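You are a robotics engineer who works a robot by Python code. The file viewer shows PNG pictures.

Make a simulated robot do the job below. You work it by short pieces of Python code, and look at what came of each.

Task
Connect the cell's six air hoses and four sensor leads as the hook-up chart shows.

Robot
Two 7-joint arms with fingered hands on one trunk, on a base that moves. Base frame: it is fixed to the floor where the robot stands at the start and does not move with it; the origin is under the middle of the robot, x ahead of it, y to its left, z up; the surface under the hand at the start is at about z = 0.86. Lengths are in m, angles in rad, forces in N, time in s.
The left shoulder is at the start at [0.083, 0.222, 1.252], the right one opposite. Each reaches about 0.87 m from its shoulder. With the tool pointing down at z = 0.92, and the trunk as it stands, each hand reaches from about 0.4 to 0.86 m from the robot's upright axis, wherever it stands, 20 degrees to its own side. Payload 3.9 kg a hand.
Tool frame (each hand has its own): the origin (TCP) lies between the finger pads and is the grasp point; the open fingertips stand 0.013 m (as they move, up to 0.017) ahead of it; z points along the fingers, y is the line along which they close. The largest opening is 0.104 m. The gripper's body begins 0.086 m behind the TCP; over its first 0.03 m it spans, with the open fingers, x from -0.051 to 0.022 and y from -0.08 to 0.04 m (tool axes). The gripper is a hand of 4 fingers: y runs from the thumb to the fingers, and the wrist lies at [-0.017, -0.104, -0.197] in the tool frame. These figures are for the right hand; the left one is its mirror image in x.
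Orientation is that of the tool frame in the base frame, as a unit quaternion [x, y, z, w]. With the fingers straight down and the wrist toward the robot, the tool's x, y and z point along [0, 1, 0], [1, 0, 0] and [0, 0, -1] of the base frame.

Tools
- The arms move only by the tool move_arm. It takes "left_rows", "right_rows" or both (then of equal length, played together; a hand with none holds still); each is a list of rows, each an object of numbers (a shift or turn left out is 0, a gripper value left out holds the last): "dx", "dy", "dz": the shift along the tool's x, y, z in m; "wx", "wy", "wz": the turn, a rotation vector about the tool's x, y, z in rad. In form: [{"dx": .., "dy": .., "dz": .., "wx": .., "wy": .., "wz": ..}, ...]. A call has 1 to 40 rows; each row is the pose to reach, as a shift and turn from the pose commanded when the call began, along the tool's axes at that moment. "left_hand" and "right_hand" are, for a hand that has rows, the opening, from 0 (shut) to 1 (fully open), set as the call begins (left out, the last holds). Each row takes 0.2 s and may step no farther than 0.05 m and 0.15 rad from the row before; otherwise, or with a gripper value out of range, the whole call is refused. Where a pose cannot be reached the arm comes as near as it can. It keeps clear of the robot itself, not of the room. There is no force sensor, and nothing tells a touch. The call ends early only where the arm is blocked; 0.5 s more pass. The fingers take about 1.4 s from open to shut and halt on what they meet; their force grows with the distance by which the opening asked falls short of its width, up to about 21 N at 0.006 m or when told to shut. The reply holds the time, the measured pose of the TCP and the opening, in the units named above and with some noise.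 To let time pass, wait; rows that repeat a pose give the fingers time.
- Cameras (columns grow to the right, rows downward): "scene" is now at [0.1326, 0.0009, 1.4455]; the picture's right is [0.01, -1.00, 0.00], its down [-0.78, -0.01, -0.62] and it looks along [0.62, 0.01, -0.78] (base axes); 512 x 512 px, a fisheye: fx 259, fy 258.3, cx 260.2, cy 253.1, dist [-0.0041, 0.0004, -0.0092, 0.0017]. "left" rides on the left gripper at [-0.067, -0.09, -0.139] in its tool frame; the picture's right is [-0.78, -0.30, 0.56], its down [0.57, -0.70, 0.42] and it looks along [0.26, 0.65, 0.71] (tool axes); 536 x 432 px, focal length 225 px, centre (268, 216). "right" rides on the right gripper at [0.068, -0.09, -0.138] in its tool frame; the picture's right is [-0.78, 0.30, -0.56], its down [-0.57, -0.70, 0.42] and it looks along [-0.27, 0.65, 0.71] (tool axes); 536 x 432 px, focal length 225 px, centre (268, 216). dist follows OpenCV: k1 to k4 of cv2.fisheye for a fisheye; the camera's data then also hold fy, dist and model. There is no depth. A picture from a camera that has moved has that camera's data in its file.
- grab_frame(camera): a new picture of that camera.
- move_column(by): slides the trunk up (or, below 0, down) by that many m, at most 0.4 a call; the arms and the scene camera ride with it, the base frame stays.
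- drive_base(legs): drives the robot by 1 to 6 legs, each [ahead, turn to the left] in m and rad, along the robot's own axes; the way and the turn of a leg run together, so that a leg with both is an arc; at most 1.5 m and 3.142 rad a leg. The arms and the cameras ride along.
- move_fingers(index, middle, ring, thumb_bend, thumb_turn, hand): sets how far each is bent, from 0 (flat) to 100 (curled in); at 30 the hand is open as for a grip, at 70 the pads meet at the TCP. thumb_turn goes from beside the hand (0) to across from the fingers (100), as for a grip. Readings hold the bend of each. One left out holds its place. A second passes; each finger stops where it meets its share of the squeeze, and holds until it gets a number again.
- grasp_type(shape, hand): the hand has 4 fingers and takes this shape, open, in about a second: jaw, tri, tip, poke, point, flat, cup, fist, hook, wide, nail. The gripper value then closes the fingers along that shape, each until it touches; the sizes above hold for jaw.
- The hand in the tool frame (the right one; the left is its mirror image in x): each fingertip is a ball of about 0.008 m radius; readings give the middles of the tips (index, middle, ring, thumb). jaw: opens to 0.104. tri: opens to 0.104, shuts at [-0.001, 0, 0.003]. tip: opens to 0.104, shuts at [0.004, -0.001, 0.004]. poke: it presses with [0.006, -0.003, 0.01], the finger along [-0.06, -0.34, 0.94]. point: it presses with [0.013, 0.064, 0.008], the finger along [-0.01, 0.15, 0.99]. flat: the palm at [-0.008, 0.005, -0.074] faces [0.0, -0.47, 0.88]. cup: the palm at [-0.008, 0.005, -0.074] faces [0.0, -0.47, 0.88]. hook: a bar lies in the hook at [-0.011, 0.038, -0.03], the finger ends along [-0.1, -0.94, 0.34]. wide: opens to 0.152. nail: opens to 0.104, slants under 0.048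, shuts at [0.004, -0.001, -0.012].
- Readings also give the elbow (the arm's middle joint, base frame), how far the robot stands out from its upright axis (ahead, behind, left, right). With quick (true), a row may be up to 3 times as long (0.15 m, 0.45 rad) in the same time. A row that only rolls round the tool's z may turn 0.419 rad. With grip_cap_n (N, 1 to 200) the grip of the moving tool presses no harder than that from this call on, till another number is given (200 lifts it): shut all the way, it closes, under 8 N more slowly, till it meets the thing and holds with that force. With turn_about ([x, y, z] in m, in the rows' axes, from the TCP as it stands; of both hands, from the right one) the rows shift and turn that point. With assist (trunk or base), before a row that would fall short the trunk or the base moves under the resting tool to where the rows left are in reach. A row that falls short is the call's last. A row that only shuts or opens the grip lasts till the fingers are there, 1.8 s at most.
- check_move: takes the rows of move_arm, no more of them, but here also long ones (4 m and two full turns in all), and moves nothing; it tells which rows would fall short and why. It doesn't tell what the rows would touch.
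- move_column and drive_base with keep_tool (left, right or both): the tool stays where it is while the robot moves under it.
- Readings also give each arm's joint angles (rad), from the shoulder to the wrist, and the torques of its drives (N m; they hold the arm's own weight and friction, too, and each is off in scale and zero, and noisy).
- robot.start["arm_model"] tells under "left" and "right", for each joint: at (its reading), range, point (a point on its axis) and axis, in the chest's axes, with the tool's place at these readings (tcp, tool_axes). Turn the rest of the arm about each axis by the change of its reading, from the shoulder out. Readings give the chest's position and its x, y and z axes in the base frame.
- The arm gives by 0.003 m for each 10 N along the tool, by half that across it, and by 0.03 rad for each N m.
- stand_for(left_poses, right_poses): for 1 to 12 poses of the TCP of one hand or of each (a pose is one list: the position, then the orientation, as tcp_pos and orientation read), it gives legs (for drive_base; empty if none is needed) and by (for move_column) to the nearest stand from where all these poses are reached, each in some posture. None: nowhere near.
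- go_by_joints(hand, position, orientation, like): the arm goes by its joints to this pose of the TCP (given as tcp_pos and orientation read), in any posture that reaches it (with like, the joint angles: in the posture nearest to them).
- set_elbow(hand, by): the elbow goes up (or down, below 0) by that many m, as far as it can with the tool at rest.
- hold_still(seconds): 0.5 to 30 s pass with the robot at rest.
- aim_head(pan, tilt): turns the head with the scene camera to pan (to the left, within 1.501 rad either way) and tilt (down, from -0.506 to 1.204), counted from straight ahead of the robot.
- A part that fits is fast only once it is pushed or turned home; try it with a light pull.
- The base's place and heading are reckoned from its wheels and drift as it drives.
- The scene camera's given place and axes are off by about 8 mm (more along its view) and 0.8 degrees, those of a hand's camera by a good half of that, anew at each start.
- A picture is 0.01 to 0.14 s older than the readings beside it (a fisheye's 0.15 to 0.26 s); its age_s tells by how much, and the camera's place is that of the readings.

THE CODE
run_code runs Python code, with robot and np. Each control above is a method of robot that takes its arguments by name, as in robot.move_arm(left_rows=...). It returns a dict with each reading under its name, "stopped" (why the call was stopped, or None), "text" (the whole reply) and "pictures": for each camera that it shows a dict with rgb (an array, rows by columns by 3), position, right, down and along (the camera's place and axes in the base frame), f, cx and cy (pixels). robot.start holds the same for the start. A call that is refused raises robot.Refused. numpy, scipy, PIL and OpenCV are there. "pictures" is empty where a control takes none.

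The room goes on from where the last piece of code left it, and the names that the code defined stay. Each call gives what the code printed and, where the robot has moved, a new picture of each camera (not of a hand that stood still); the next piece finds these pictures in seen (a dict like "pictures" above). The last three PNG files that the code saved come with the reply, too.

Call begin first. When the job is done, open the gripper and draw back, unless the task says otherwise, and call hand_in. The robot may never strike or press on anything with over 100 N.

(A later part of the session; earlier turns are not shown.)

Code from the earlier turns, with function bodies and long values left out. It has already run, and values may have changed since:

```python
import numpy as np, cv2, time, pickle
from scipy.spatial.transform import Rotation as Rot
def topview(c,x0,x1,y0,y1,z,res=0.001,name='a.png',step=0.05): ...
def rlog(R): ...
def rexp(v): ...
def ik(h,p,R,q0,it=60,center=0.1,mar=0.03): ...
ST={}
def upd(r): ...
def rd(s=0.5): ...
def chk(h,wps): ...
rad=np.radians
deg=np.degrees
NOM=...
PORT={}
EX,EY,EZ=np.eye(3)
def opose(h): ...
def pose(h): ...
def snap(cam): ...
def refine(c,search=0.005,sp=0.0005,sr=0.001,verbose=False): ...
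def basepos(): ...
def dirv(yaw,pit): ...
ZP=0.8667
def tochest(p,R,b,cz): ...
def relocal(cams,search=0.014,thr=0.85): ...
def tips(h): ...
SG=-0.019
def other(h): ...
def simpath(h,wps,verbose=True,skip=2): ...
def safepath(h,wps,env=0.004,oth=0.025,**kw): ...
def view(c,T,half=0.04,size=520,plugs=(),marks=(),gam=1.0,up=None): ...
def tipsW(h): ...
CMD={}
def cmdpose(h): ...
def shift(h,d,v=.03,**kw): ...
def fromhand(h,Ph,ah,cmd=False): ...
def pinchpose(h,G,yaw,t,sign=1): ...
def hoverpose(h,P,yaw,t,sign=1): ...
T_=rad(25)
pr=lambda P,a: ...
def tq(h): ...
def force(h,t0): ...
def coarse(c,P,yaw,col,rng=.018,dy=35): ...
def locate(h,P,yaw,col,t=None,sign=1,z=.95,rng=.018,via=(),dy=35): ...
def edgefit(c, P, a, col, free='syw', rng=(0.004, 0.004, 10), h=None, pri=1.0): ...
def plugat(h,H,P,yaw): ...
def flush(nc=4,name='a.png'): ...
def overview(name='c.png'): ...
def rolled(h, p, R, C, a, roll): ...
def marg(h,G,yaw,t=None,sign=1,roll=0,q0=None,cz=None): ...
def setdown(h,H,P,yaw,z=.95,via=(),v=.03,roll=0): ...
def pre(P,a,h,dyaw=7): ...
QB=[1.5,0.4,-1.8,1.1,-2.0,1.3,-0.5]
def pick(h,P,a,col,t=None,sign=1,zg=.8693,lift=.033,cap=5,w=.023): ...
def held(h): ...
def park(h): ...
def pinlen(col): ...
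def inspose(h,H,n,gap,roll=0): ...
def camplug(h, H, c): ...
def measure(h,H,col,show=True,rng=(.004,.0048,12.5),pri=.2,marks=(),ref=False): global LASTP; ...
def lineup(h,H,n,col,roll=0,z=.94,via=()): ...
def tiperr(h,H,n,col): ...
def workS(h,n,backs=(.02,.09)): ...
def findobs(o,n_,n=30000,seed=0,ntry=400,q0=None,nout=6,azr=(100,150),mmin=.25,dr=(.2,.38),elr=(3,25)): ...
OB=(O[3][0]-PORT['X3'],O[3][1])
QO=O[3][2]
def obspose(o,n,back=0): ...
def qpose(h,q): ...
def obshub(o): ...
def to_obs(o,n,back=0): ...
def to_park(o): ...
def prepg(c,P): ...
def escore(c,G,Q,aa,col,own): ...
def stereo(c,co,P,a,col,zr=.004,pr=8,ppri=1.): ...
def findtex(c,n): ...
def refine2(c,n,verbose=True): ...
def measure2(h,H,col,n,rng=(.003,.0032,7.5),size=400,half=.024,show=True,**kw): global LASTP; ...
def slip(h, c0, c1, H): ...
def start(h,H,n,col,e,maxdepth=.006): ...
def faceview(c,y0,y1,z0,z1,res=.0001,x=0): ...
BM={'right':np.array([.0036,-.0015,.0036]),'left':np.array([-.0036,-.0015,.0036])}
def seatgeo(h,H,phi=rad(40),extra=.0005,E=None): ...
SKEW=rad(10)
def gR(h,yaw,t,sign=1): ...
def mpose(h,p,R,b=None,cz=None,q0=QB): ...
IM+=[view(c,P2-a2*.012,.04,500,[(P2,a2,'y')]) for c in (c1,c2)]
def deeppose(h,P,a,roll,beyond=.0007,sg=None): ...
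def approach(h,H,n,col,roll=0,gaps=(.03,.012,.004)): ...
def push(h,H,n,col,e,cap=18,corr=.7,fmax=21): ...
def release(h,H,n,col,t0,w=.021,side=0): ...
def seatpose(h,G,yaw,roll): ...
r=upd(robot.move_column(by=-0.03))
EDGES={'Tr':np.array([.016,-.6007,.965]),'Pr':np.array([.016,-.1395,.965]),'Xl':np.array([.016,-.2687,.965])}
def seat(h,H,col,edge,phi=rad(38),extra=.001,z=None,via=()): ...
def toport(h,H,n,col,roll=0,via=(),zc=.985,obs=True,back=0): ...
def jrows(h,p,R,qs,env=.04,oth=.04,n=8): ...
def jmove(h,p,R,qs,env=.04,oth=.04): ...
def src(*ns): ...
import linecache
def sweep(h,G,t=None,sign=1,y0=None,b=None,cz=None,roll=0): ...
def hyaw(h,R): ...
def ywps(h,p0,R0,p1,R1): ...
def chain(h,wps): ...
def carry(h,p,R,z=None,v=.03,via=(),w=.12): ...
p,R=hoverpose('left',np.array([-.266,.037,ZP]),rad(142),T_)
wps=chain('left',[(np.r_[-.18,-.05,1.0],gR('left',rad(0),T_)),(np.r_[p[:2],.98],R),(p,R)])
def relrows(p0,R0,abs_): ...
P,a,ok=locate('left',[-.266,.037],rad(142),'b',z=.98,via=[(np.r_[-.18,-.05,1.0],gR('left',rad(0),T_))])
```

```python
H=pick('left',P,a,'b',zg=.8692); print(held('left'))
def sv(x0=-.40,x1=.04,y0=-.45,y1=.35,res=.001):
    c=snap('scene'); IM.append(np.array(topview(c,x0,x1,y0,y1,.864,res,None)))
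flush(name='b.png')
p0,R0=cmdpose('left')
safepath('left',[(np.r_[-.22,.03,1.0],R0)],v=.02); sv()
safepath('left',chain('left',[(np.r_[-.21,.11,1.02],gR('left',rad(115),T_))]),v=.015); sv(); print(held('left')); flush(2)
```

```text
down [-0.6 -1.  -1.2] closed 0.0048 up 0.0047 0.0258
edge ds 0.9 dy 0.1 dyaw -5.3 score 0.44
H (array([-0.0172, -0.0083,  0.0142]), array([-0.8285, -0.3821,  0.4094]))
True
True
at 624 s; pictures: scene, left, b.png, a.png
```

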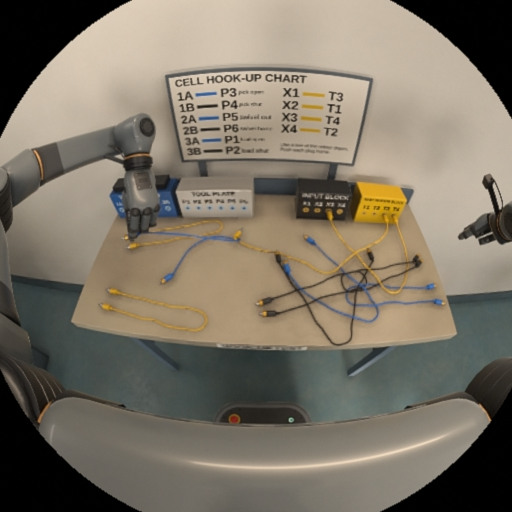

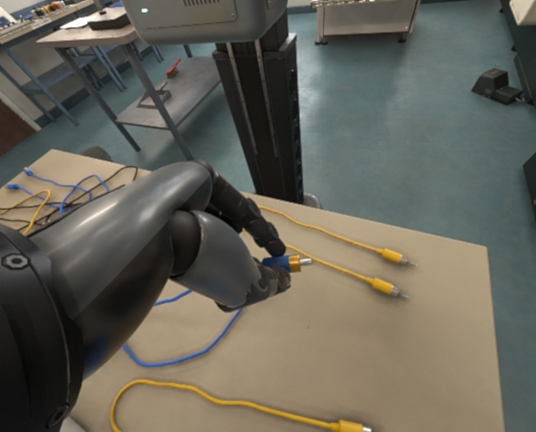

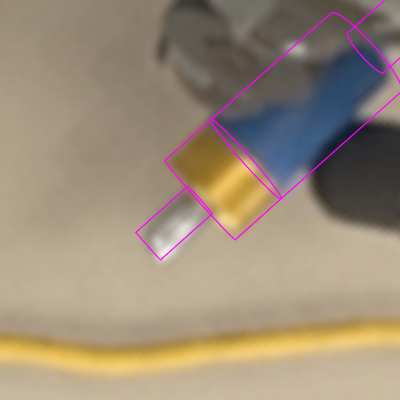

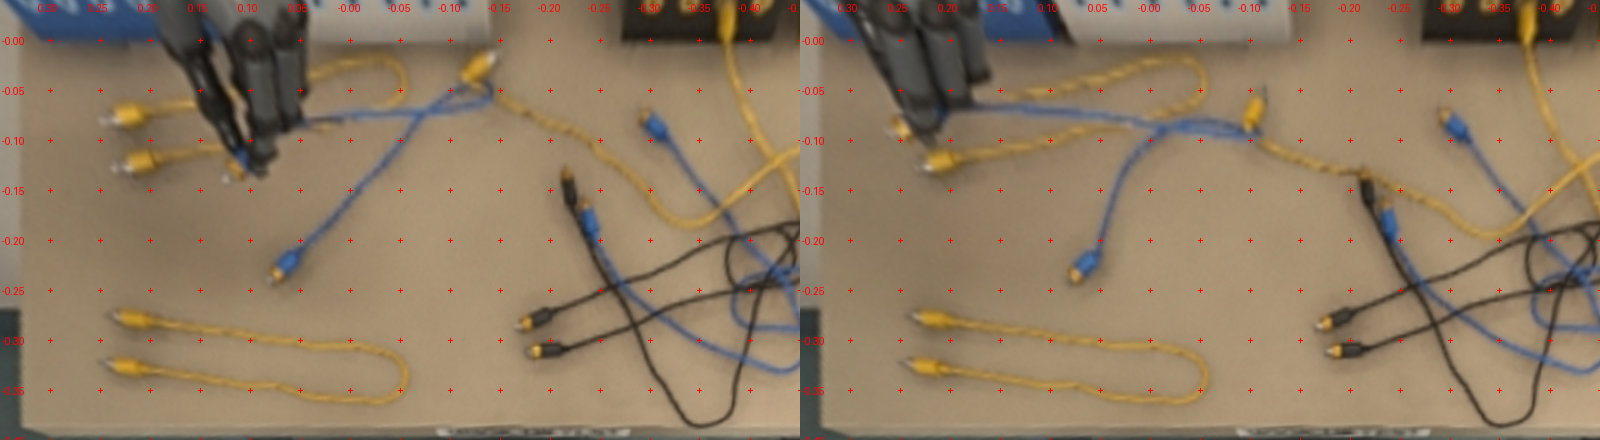

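```python
p0,R0=cmdpose('left'); t0=tq('left')
for k in range(2):
    safepath('left',[(cmdpose('left')[0]+[0.01,.035,0.005],R0)],v=.008); sv(-.3,.02,-.3,.3,.0008); print(held('left'),force('left',t0))
flush(2)
```

```text
True [0.9 0.3 0.6]
True [0.9 0.8 0.1]
at 630 s; pictures: scene, left, a.png
```

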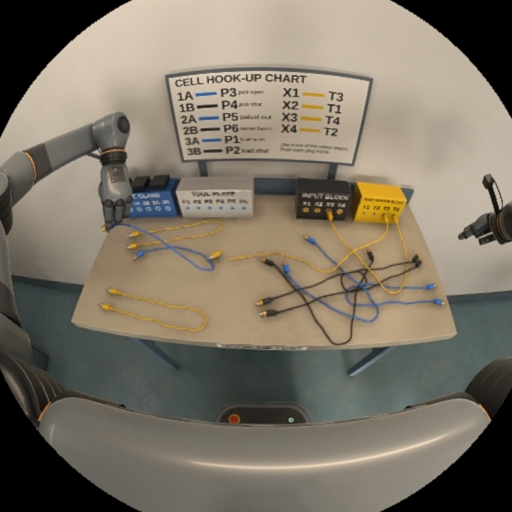

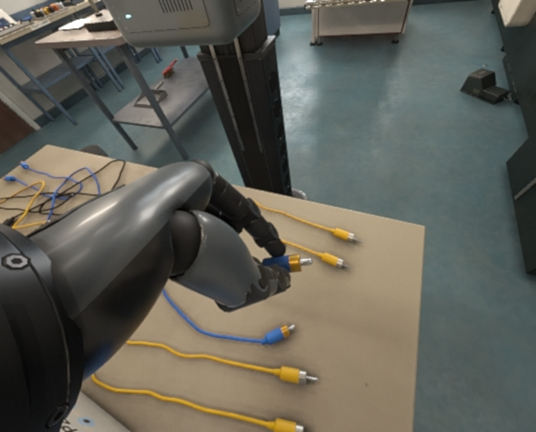

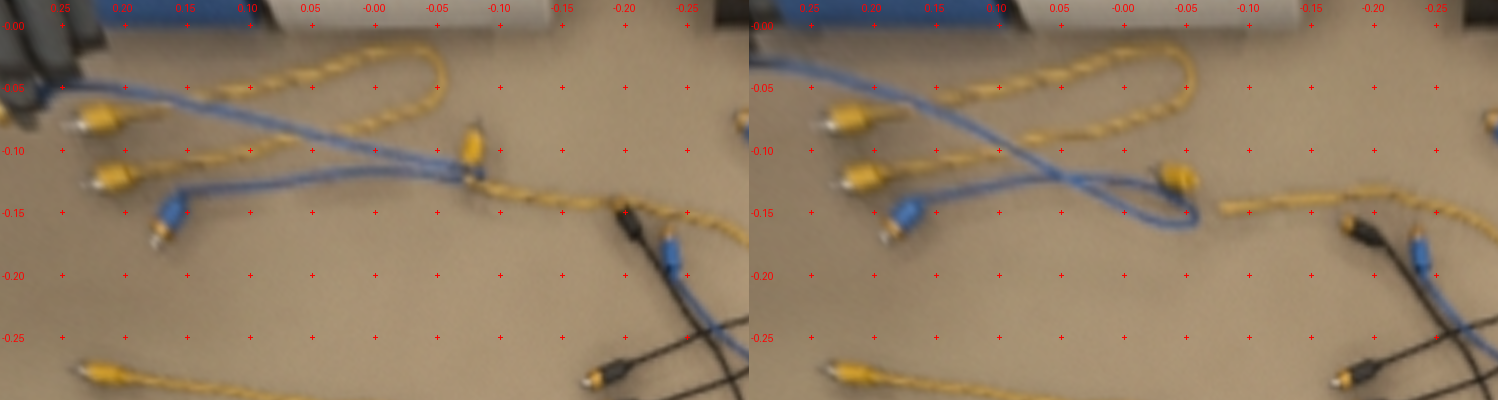

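```python
rd(1.5); c=snap('scene'); IM.append(np.array(topview(c,-.25,-.02,-.25,.08,.864,.0004,None))); c2=snap('right'); IM.append(view(c2,[-.13,-.07,.866],.12,575)); flush(2)
```

```text
at 634 s; pictures: scene, a.png
```

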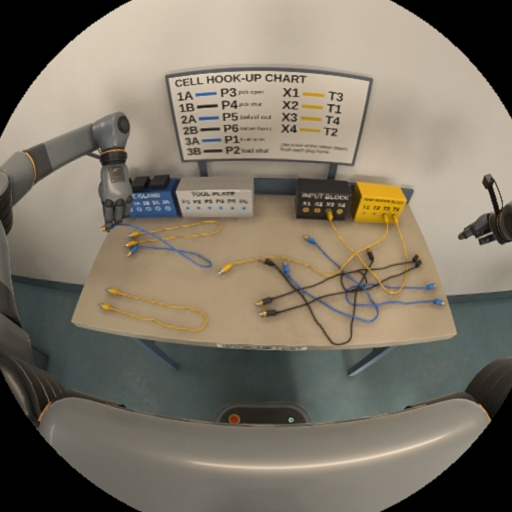

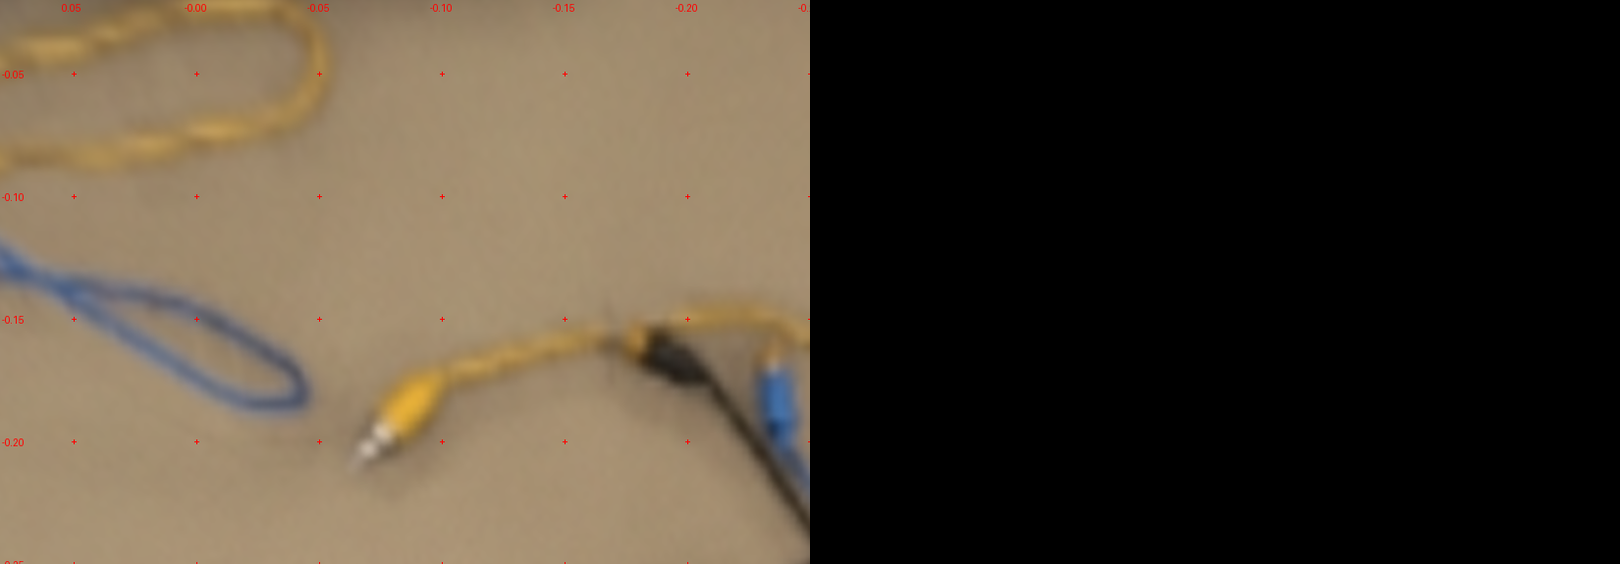

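```python
setdown('left',H,[-.225,.255],rad(98),z=.98,v=.02); shift('left',[0,0,.06]); overview()
```

```text
held True
at 641 s; pictures: scene, left, c.png
```

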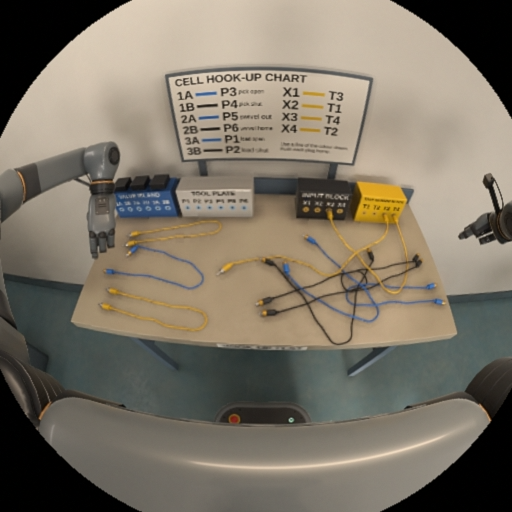

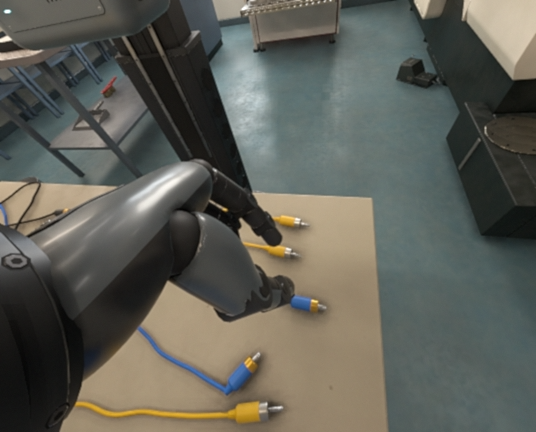

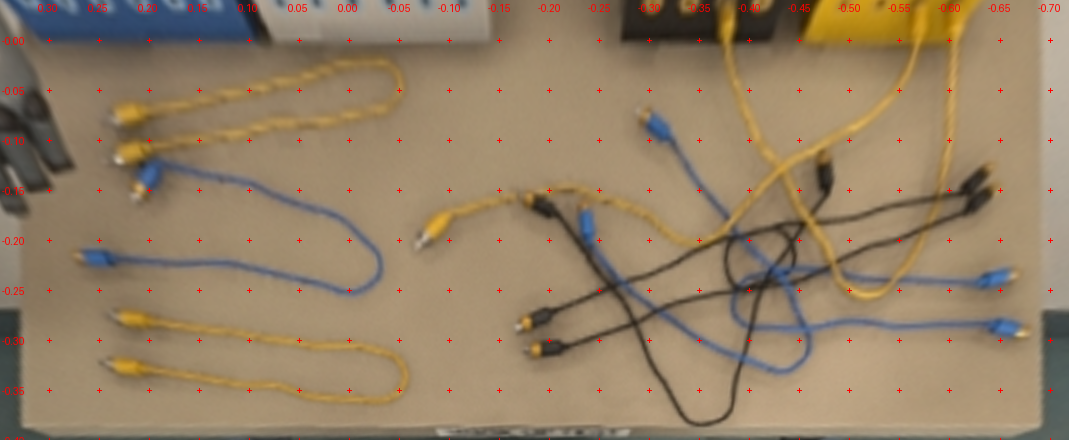

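```python
P,a,ok=locate('left',[-.197,-.077],rad(140),'y',z=.98)
if ok: H=pick('left',P,a,'y',zg=.8692); print(held('left'))
flush()
```

```text
located [-0.1998 -0.0693] yaw 132.1 coarse 0.031 fit 0.086 moved 1.6 mm
down [-0.3  0.2 -0.1] closed 0.007 up 0.0071 0.0246
edge ds -1.3 dy 0.1 dyaw 4.6 score 0.35
H (array([-0.0172, -0.0059,  0.0149]), array([-0.8808, -0.2135,  0.4226]))
True
at 655 s; pictures: scene, left, a.png
```

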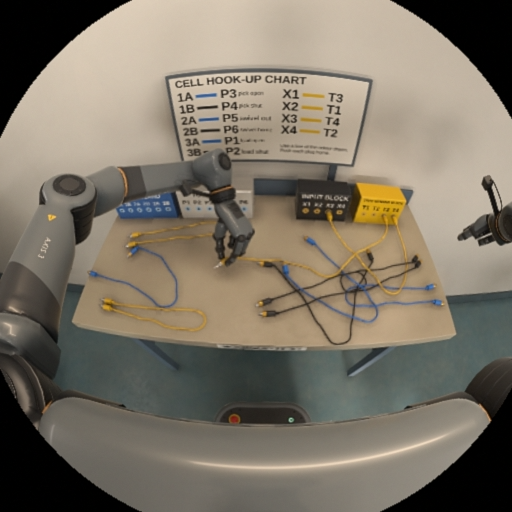

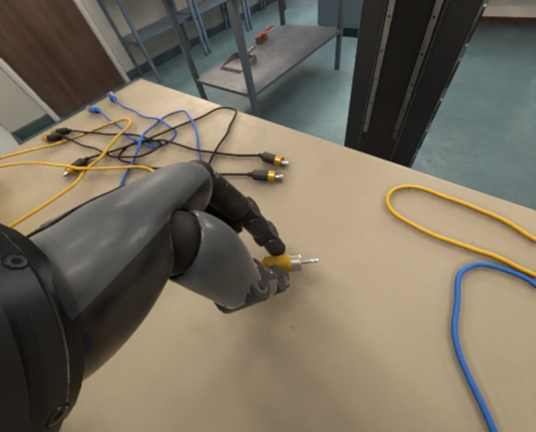

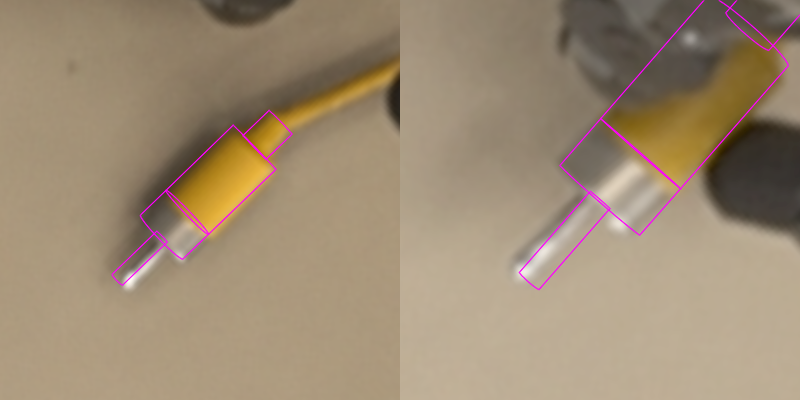

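```python
def retilt(h,H,t):
    s=1 if h=='right' else -1; n=np.array([np.sin(SKEW)*s,np.cos(SKEW),0])
    ths=np.linspace(-.6,.6,241); k=np.argmin([abs((rexp(n*x)@H[1])[2]-np.sin(t)) for x in ths]); Q=rexp(n*ths[k])
    G=H[0]+H[1]*((BM[h]-H[0])@H[1])
    return G+Q@(H[0]-G),Q@H[1]
h='left'; Ht=retilt(h,H,rad(35)); print(H,Ht)
p,R,d,off,H2=seatgeo(h,Ht,rad(38),.001,EDGES['Xl']); print(p,d,off,mpose(h,p,R))
p0,R0=cmdpose(h)
via=chain(h,[(p0+[0,0,.06],R0),(np.r_[-.2,-.13,.99],gR(h,rad(60),T_)),(np.r_[-.15,-.2,1.0],gR(h,rad(0),T_))])
simpath(h,via+[(p+[-.07,0,0]+d*.025,R),(p+d*.022,R),(p,R)]); print(chk(h,via+[(p+[-.07,0,0]+d*.025,R),(p+d*.022,R),(p,R)]))
safepath(h,via,v=.02,w=.1); print(held(h)); H=measure(h,H,'y'); sv(-.3,.02,-.62,0); flush()
```

```text
(array([-0.0172, -0.0059,  0.0149]), array([-0.8808, -0.2135,  0.4226])) (array([-0.0157, -0.0056,  0.0176]), array([-0.7947, -0.1984,  0.5736]))
[ 0.0108 -0.2635  0.9694] [-0.      0.6157  0.788 ] 0.004206518744953278 0.72(q4 0.8)
sim left: env 0.024 other 0.186 jmar 0.17 err 0.0000 [ 1.69  0.32 -1.72  0.84 -1.47  1.12 -0.15]
every row is in reach
left fingertips at the last pose, as now bent (base frame): [[0.818, -0.012, 0.961], [0.772, -0.018, 1.002], [0.757, -0.032, 1.003], [0.822, -0.033, 0.976]]
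True
edge ds 1.0 dy 1.0 dyaw -7.4 score 0.50
at 664 s; pictures: scene, left, a.png
```

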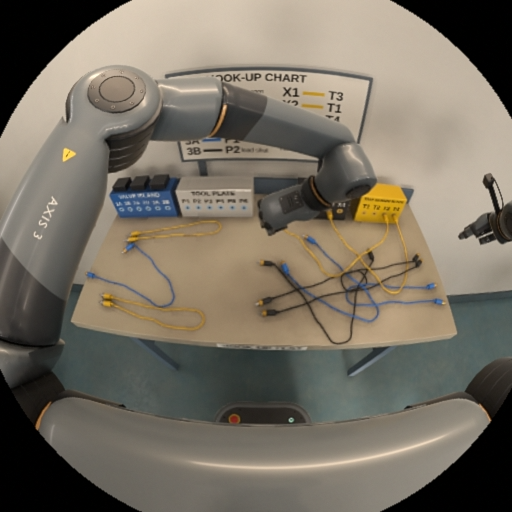

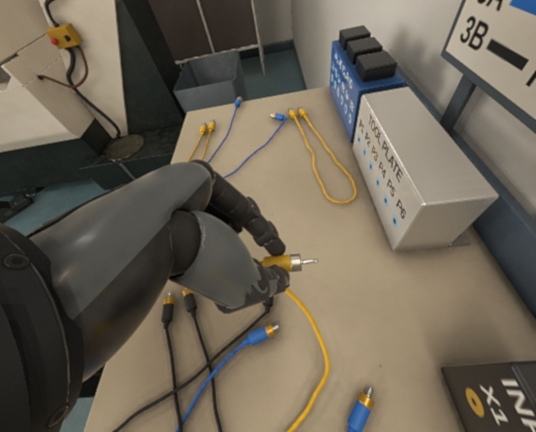

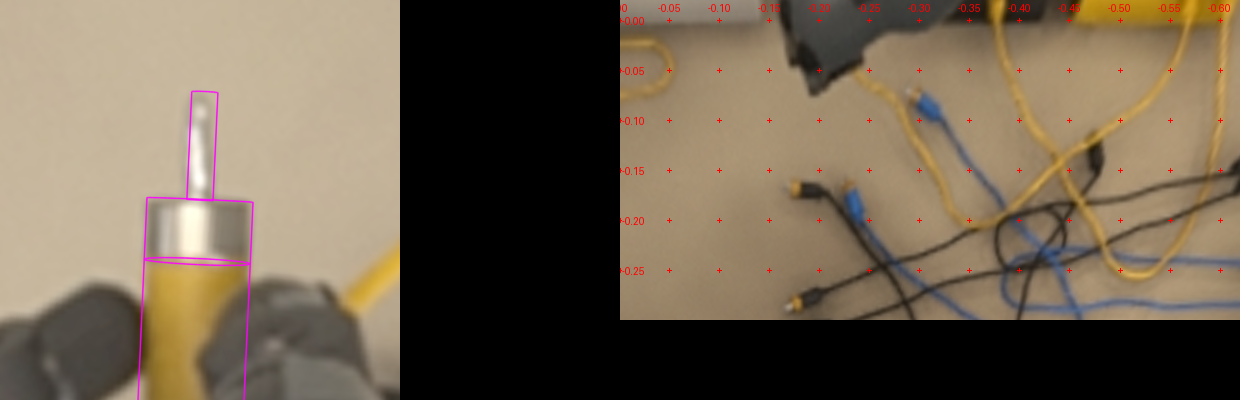

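```python
H,ok=seat(h,retilt(h,H,rad(35)),'y','Xl'); print(H,ok); H1=measure(h,H,'y'); print(H1); flush()
```

```text
off 5.2 (array([-0.0079,  0.0083,  0.0044]), array([-0.0002, -0.0132,  0.0027]))
  rem 5.3 lat [ 1.9 -0.6  0.4] lag 0.1 F [-0.6 -1.  -1.2] slip -0.1 -1.2 (0.93) 0.0067
  rem 4.7 lat [-0.  -0.5  0.4] lag 1.5 F [ 0.1 -2.6 -2.7] slip -0.0 -1.0 (0.91) 0.0065
  rem 4.6 lat [-0.2 -0.3  0.2] lag 3.4 F [ 0.2 -4.1 -5.1] slip -0.0 -0.7 (0.90) 0.0055
  rem 1.0 lat [ 0.5 -1.1  0.9] lag 1.8 F [-0.2 -5.6 -3.1] slip -0.2 0.6 (0.88) 0.006
firm 0.0067 (array([-0.008 ,  0.0097,  0.0045]), array([ 0.0004, -0.0127,  0.003 ]))
off edge True 0.0063 (array([-0.008 ,  0.0084,  0.0034]), array([-0.0001, -0.0135,  0.0031]))
(array([-0.0189, -0.0077,  0.0139]), array([-0.7546, -0.3212,  0.5723])) True
edge ds -0.6 dy -3.0 dyaw 2.8 score 0.57
(array([-0.0172, -0.0089,  0.0144]), array([-0.7833, -0.2874,  0.5513]))
at 674 s; pictures: scene, left, a.png
```

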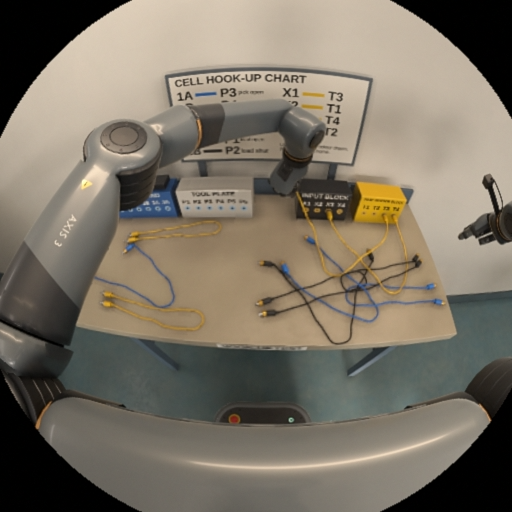

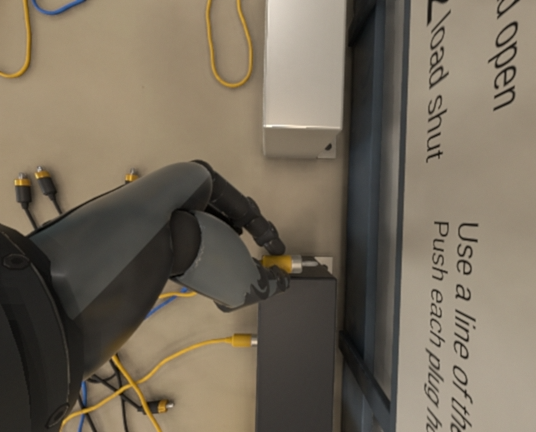

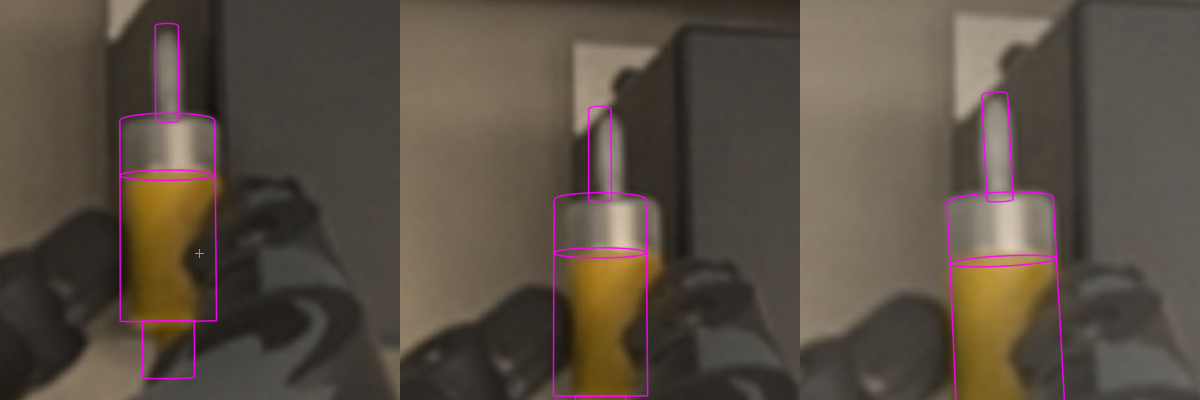

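```python
print(OB[0],QO); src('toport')
po,Ro=obspose('right','X1'); print(po,po+Ro@NOM['right'][0],mpose('right',po,Ro,q0=QO),mpose('right',*obshub('right'),q0=QO))
for n in ['X1','P6','P3','P1','3B','1A']:
    po,Ro=obspose('right',n); print(n,mpose('right',po,Ro,q0=QO),mpose('left',*inspose('left',H,n,.02)),mpose('left',*inspose('left',H,n,.02,rad(-10))))
```

```text
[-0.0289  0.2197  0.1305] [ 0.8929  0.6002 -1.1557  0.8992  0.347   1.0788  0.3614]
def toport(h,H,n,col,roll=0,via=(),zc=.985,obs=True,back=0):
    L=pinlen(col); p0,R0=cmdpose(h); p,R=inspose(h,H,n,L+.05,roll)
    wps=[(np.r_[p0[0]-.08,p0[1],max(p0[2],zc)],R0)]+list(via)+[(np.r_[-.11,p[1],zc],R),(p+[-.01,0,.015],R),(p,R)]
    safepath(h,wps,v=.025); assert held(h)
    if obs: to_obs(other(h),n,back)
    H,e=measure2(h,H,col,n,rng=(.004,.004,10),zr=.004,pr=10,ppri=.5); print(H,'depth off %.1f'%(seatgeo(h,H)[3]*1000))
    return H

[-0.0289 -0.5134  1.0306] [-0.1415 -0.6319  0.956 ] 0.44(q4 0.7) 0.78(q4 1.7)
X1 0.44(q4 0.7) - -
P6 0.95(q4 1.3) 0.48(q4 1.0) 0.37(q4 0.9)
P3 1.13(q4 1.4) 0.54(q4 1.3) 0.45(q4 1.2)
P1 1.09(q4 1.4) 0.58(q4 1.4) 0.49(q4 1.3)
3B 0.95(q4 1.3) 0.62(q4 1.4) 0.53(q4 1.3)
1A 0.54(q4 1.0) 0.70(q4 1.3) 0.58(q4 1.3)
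at 674 s; pictures: none, as the robot has not moved
```

```python
for cz in (1.21,1.16,1.11,1.06):
    print(cz,[mpose('left',*inspose('left',H,'X1',-.003,rad(r)),cz=cz) for r in (0,8,15,22)],mpose('right',*obspose('right','X1'),q0=QO,cz=cz),[mpose('left',*inspose('left',H,n,0.0,rad(-8)),cz=cz) for n in ('P6','P1','1A')],[mpose('left',*inspose('left',H,n,0.06,rad(-8)),cz=cz) for n in ('P6','P1','1A')])
```

```text
1.21 ['-', '-', '-', '0.26(q4 0.3)'] 0.43(q4 0.7) ['0.40(q4 0.8)', '0.53(q4 1.2)', '0.63(q4 1.2)'] ['0.39(q4 1.1)', '0.48(q4 1.5)', '0.55(q4 1.5)']
1.16 ['-', '-', '-', '0.36(q4 0.5)'] 0.53(q4 0.9) ['0.37(q4 0.9)', '0.49(q4 1.3)', '0.66(q4 1.3)'] ['0.38(q4 1.2)', '0.45(q4 1.5)', '0.58(q4 1.6)']
1.11 ['-', '-', '0.24(q4 0.3)', '0.42(q4 0.5)'] 0.60(q4 1.0) ['0.35(q4 0.9)', '0.45(q4 1.3)', '0.67(q4 1.3)'] ['0.36(q4 1.2)', '0.41(q4 1.6)', '0.60(q4 1.6)']
1.06 ['-', '-', '0.27(q4 0.3)', '0.45(q4 0.5)'] 0.65(q4 1.1) ['0.32(q4 1.0)', '0.41(q4 1.3)', '0.62(q4 1.4)'] ['0.33(q4 1.3)', '0.38(q4 1.6)', '0.54(q4 1.7)']
at 674 s; pictures: none, as the robot has not moved
```

```python
b=basepos(); b2=(b[0]+.06,b[1],b[2])
print([mpose('left',*inspose('left',H,'X1',g,0),b=b2) for g in (-.003,.06)],mpose('right',*obspose('right','X1'),q0=QO,b=b2))
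p0,R0=cmdpose(h); p,R=inspose(h,H,'X1',.06)
safepath(h,[(p0+[-.08,0,0],R0),(np.r_[-.17,-.29,.99],R)],v=.025); print(held(h))
to_obs('right','X1'); shift('right',[-.07,0,.02])
c1,c2=refine(snap('right'),verbose=True),refine(snap('left'),verbose=True)
r=upd(robot.drive_base(legs=[[.06,0]])); print(r['stopped'],basepos()); rd()
for k in ('left','right'): CMD[k]=opose(k)
relocal([snap('right'),snap('left')]); print(basepos(),held(h))
```

```text
['-', '0.22(q4 0.7)'] 0.56(q4 1.1)
True
sim right: env 0.173 other -0.043 jmar 0.51 err 0.0000 [ 1.37  1.79 -1.66  1.85 -0.35  1.13 -0.24]
right hand would fall short: row 5 (row 5: the arm would meet the other arm; short by 0.016 m and 0.192 rad; the last pose is in reach with the trunk moved by 0.05 m; with assist the robot looks for a place from which the rows are in reach)
Traceback (most recent call last):
  File "code119", line 5, in <module>
    to_obs('right','X1'); shift('right',[-.07,0,.02])
    ~~~~~~^^^^^^^^^^^^^^
  File "code68", line 16, in to_obs
    if np.linalg.norm(rlog(cmdpose(o)[1].T@Ro))>.3: jmove(o,*obshub(o),QO)
                                                    ~~~~~^^^^^^^^^^^^^^^^^
  File "code97", line 6, in jmove
    safepath(h,wps,env=env,oth=oth,v=.04,w=.14)
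    ~~~~~~~~^^^^^^^^^^^^^^^^^^^^^^^^^^^^^^^^^^^
  File "code30", line 11, in safepath
    simpath(h,wps); print(t); raise Stop('path refused')
                              ^^^^^^^^^^^^^^^^^^^^^^^^^^
Stop: path refused
at 680 s; pictures: scene, right, left
```

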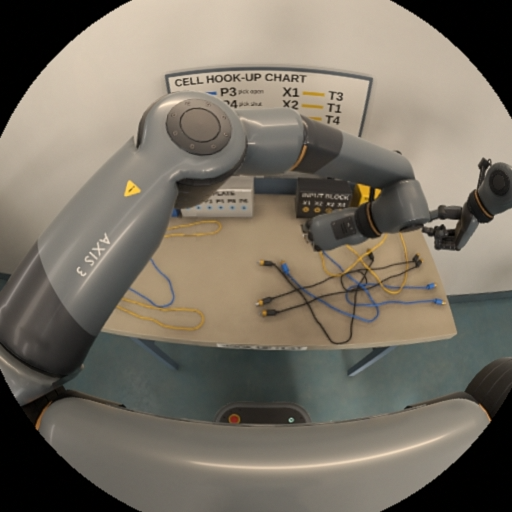

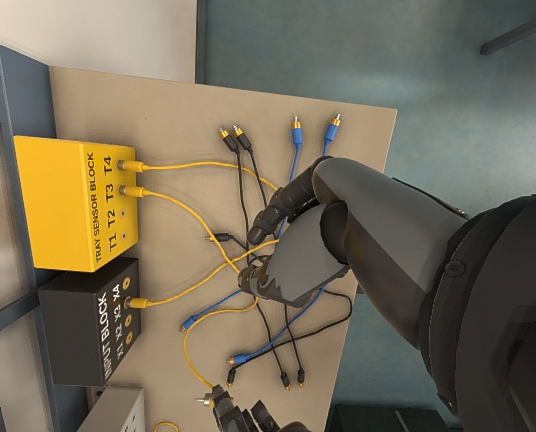

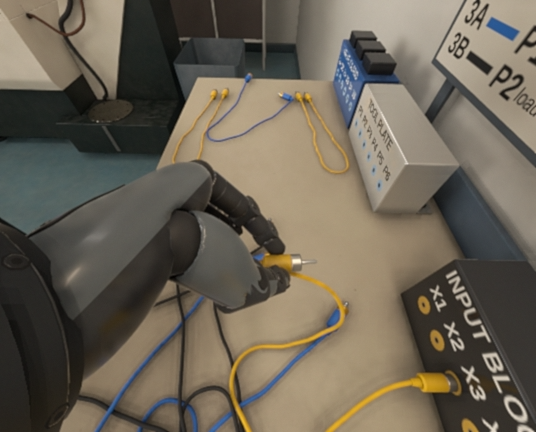

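```python
b=basepos(); print(b,cmdpose('right')[0],ST['right_joint angles'])
for dth in (0,-10,-20,-30):
  for fw in (0,.05,.1):
    th=b[2]+rad(dth); b2=(b[0]+fw*np.cos(th),b[1]+fw*np.sin(th),th)
    print(dth,fw,[mpose('left',*inspose('left',H,'X1',g,rad(r)),b=b2) for g,r in ((-.003,0),(.06,0),(-.003,12))],mpose('right',*obspose('right','X1'),q0=QO,b=b2))
```

```text
(np.float64(-0.6850419713865094), np.float64(-0.19369602766124197), np.float64(0.023416607663842667)) [-0.1944 -0.5319  1.054 ] [1.983, 2.049, -2.121, 1.941, -1.244, 1.14, -0.859]
0 0 ['-', '-', '-'] 0.44(q4 0.7)
0 0.05 ['-', '0.19(q4 0.6)', '0.26(q4 0.5)'] 0.55(q4 1.1)
0 0.1 ['0.15(q4 0.5)', '0.24(q4 0.9)', '0.36(q4 0.8)'] 0.59(q4 1.3)
-10 0 ['-', '0.31(q4 0.7)', '0.47(q4 0.5)'] 0.23(q4 0.3)
-10 0.05 ['0.32(q4 0.6)', '0.34(q4 1.0)', '0.48(q4 0.9)'] 0.54(q4 0.9)
-10 0.1 ['0.34(q4 1.0)', '0.37(q4 1.2)', '0.49(q4 1.2)'] 0.65(q4 1.2)
-20 0 ['0.33(q4 0.7)', '0.35(q4 1.0)', '0.49(q4 0.9)'] -
-20 0.05 ['0.36(q4 1.0)', '0.37(q4 1.2)', '0.50(q4 1.2)'] 0.45(q4 0.6)
-20 0.1 ['0.38(q4 1.2)', '0.40(q4 1.4)', '0.50(q4 1.4)'] 0.65(q4 1.1)
-30 0 ['0.36(q4 1.0)', '0.36(q4 1.2)', '0.49(q4 1.2)'] -
-30 0.05 ['0.37(q4 1.2)', '0.38(q4 1.4)', '0.49(q4 1.4)'] -
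-30 0.1 ['0.38(q4 1.5)', '0.39(q4 1.6)', '0.49(q4 1.6)'] 0.57(q4 0.7)
at 680 s; pictures: none, as the robot has not moved
```

```python
def obshub(o,n=None):
    p,R=obspose(o,'X1' if o=='left' else 'P6'); s=1 if o=='left' else -1
    y=-.195+s*.25
    if n is not None: y=s*max(s*y,s*(PORT[n][1]+s*.32))
    return np.array([-.13,y,1.13]),R
def to_obs(o,n,back=0):
    po,Ro=obspose(o,n,back)
    if np.linalg.norm(rlog(cmdpose(o)[1].T@Ro))>.3: jmove(o,*obshub(o,n),QO)
    safepath(o,[(po+[-.02,0,.02],Ro),(po,Ro)],env=.02)
def drive(legs,keep=None):
    kw={} if keep is None else dict(keep_tool=keep)
    r=upd(robot.drive_base(legs=legs,**kw)); print('drive',r['stopped'],np.round(basepos(),3)); rd()
    for k in ('left','right'): CMD[k]=opose(k)
shift('right',[0,-.08,.04])
drive([[0,float(rad(-12))],[.06,0]],'both'); print(held(h),pose('left')[0],pose('right')[0])
jmove('right',*obshub('right','X1'),QO); rd()
relocal([snap('right'),snap('left')]); print(basepos(),held(h))
```

```text
drive None [-0.632 -0.204 -0.185]
True [-0.1708 -0.2871  0.991 ] [-0.1976 -0.6069  1.0916]
posture differs [ 0.62  1.34 -0.93  1.27  0.34  1.52  0.68] [1.384, 1.45, -2.082, 1.37, 0.785, 1.698, 0.372]
[['X1', 'X4'], ['P6', 'X1', 'X2']] [-0.8  1.3  5.9] cost 0.9
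[['X1', 'X4'], ['P6', 'X1', 'X2']] [ 0.  0. -0.] cost 0.9
(np.float64(-0.6307938752529808), np.float64(-0.2016140908292442), np.float64(-0.19046111956876174)) True
at 693 s; pictures: scene, right
```

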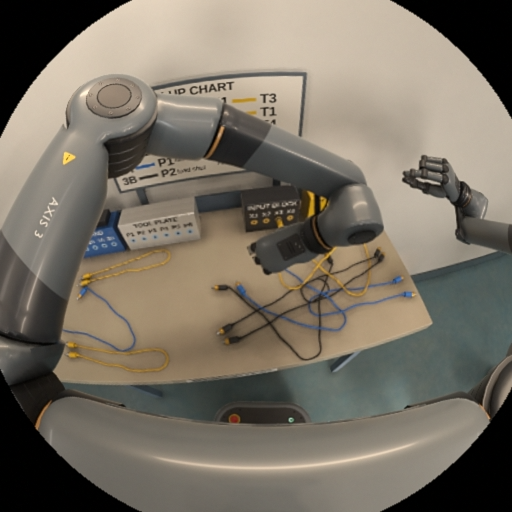

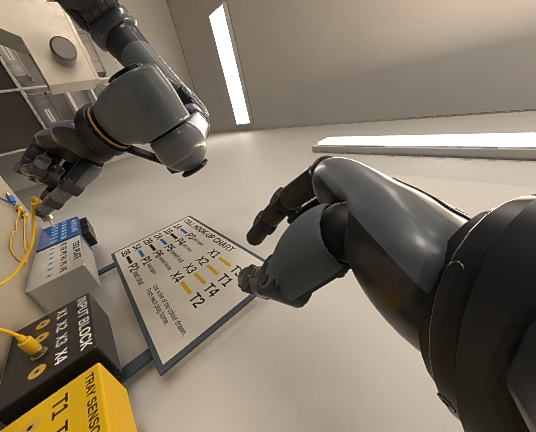

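```python
def toport(h,H,n,col,roll=0,via=(),zc=.985,obs=True,back=0):
    L=pinlen(col); p0,R0=cmdpose(h); p,R=inspose(h,H,n,L+.05,roll)
    wps=([(np.r_[p0[0]-.08,p0[1],max(p0[2],zc)],R0)] if p0[0]>-.06 else [])+list(via)+[(np.r_[-.11,p[1],zc],R),(p+[-.01,0,.015],R),(p,R)]
    safepath(h,wps,v=.025); assert held(h)
    if obs: to_obs(other(h),n,back)
    H,e=measure2(h,H,col,n,rng=(.004,.004,10),zr=.004,pr=10,ppri=.5); print(H,'depth off %.1f'%(seatgeo(h,H,E=EDGES['Pr'])[3]*1000),'tilt %.0f'%deg(np.arcsin(H[1][2])))
    return H
H=toport(h,H,'X1','y'); flush()
```

```text
ref 2 None [ 0.3  0.5  0.3  0.3 -0.3  0.3] | edge ds -1.6 dy -2.2 dyaw -1.5 score 0.32
stereo dz -5.0 dpitch -1.3  scores 0.38 0.56
   tip-port mm [-51.   -0.3  -6.2] angles [-0.9 -1.4] lag [0.8 0.9 1.4]
(array([-0.0151, -0.0071,  0.0175]), array([-0.7358, -0.334 ,  0.5891])) depth off 3.7 tilt 36
at 697 s; pictures: scene, right, left, a.png
```

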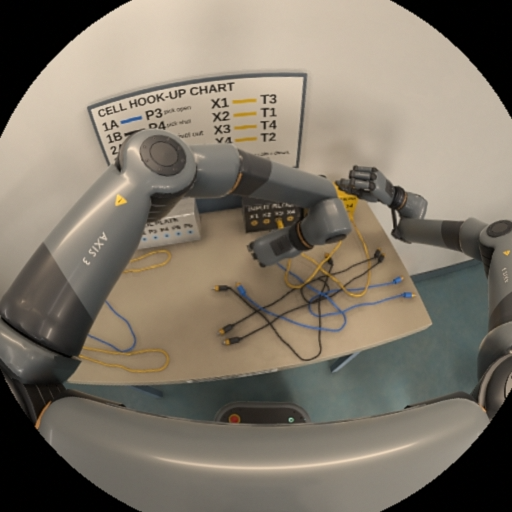

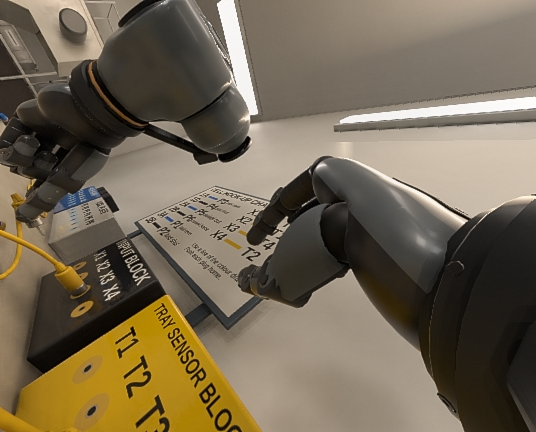

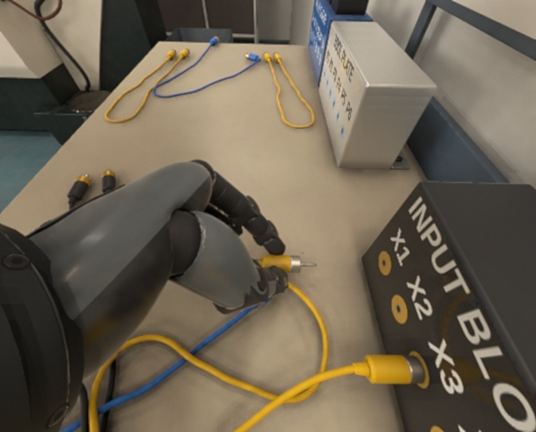

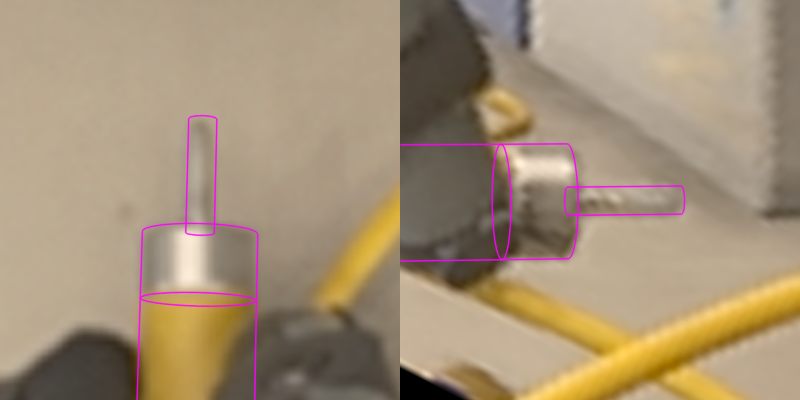

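```python
P2,a2,c,co=LASTP
print(tips(h),BM[h]); T=tipsW(h); print(T,P2+a2*SG, fromhand(h,*H))
IM.append(view(co,P2+[-.015,0,0.005],.035,700,[(P2,a2,'y')],T,gam=.6)); IM.append(view(c,P2+[-.015,0,0],.035,700,[(P2,a2,'y')],T,gam=.6)); flush()
print(co.get('corr'))
t=open('printed.txt').read(); print(len(t)); print([l for l in t.split('\n') if 'depth off' in l])
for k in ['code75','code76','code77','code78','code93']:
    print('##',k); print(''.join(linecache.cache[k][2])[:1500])
```

```text
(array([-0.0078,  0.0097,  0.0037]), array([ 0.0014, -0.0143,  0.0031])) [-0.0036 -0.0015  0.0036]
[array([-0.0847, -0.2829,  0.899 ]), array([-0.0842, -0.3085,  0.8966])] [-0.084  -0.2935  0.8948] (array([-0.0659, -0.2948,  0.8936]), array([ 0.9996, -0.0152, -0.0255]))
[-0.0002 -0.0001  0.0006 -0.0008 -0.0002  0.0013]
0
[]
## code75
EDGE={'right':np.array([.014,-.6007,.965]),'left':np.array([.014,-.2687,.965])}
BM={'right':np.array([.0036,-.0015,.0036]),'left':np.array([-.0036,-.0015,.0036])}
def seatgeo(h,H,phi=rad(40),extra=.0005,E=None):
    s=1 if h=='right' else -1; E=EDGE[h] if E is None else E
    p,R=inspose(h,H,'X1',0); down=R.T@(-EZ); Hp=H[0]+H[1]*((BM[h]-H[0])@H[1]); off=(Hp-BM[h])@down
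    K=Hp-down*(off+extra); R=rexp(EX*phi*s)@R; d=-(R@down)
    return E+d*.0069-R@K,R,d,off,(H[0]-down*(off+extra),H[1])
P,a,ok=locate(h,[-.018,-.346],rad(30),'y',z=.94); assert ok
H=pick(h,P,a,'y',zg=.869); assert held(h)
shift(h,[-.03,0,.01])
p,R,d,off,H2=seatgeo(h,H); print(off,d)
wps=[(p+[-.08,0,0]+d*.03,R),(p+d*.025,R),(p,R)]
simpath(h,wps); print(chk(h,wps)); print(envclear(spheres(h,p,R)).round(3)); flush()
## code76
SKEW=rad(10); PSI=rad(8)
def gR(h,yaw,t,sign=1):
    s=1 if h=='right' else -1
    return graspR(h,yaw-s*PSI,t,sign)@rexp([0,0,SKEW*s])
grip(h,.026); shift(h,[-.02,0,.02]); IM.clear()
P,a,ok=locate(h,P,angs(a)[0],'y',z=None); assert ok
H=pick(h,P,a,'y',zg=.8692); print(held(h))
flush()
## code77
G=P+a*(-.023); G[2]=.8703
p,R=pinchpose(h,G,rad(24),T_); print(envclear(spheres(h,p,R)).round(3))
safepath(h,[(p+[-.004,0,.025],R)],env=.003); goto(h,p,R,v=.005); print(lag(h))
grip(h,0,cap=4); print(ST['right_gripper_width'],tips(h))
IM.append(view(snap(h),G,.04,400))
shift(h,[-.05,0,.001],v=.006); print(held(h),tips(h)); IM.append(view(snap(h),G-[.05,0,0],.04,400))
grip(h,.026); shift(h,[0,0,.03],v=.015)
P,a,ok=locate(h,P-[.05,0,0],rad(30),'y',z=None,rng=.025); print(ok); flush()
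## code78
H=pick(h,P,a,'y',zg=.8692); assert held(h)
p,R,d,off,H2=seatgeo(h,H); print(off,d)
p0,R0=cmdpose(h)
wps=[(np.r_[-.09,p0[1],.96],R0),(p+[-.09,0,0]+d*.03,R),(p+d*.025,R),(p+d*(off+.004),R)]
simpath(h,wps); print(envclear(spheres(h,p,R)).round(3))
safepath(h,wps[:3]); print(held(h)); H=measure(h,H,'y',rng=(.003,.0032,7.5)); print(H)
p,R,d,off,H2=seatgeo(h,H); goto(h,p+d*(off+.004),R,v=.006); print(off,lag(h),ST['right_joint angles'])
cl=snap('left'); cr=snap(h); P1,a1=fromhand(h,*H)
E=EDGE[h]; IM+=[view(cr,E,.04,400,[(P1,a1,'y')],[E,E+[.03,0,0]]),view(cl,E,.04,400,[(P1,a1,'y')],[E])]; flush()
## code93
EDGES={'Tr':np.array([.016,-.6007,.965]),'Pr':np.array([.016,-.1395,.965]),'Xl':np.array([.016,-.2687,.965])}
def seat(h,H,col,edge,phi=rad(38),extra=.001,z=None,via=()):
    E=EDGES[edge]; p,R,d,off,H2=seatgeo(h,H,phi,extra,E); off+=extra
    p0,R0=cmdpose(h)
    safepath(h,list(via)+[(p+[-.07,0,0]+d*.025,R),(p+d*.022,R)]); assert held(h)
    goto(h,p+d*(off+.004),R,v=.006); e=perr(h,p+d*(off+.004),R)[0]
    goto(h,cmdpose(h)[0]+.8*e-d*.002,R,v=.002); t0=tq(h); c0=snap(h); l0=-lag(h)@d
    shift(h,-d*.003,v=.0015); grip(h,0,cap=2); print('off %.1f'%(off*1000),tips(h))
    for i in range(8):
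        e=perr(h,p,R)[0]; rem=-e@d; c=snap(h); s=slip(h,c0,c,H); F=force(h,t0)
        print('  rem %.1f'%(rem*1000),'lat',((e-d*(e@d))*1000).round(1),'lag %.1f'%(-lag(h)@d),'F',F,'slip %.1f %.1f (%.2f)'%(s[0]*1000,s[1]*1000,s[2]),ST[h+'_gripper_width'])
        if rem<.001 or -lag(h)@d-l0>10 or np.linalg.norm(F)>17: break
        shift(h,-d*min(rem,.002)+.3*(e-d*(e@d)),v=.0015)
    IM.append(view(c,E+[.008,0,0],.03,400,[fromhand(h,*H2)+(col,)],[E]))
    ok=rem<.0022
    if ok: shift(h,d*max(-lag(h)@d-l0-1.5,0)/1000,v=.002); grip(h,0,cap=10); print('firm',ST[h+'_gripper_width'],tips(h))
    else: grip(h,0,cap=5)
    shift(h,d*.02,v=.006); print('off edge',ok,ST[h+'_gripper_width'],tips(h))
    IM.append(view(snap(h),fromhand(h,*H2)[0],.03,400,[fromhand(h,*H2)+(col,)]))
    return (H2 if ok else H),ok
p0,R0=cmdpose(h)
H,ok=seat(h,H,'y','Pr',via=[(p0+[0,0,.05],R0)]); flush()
at 697 s; pictures: a.png
```

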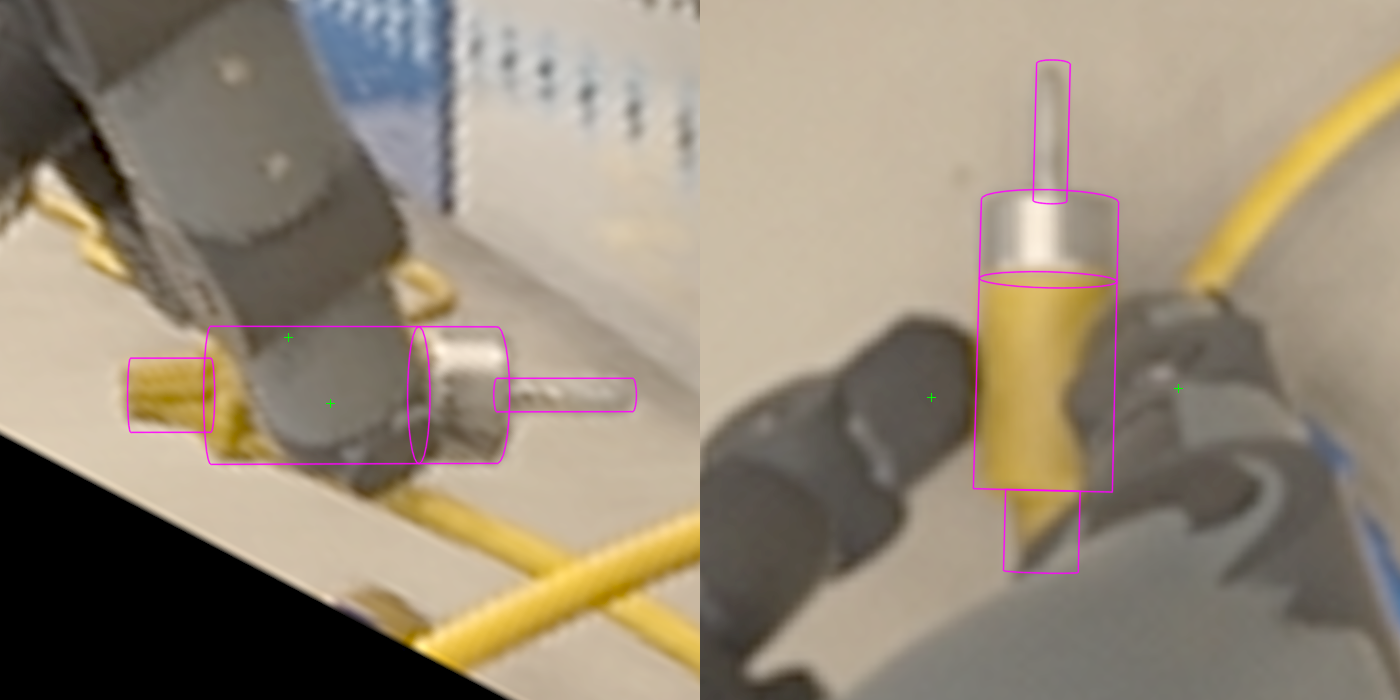

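```python
p0,R0=cmdpose(h)
H2,ok=seat(h,H,'y','Xl',extra=.0018,via=[(p0+[-.02,0,.07],R0)]); print(H2,ok)
H=toport(h,H2,'X1','y'); flush()
```

```text
off 5.5 (array([-0.0078,  0.0097,  0.0037]), array([ 0.0014, -0.0143,  0.0031]))
  rem 5.8 lat [ 0.9  0.5 -0.4] lag 0.5 F [ 0.3 -0.9 -1.3] slip -0.1 0.0 (0.99) 0.0075
  rem 5.3 lat [ 0.7  0.7 -0.6] lag 2.0 F [ 0.8 -1.6 -3.3] slip -0.4 -0.3 (0.99) 0.0064
  rem 3.8 lat [ 0.5 -0.1  0.1] lag 2.5 F [ 1.4 -3.6 -5.7] slip -0.4 0.1 (0.99) 0.0065
  rem -2.0 lat [-0.6  2.5 -1.9] lag -1.3 F [ 0.7  0.2 -2.8] slip -1.0 1.4 (0.98) 0.0063
firm 0.0083 (array([-0.0085,  0.009 ,  0.0043]), array([ 0.0016, -0.0145,  0.0022]))
off edge True 0.0093 (array([-0.0079,  0.0104,  0.0041]), array([ 0.0016, -0.0143,  0.0027]))
(array([-0.0184, -0.0076,  0.0131]), array([-0.7358, -0.334 ,  0.5891])) True
ref 2 None [ 0.7 -0.2  0.  -0.3 -0.5 -0.1] | edge ds 0.0 dy 0.3 dyaw 1.3 score 0.41
stereo dz 0.8 dpitch 0.3  scores 0.45 0.54
   tip-port mm [-49.1   0.6   1.8] angles [0.7 0.3] lag [-0.5 -1.4 -0.5]
(array([-0.0188, -0.0074,  0.0124]), array([-0.7443, -0.3193,  0.5866])) depth off -2.5 tilt 36
at 712 s; pictures: scene, a.png
```

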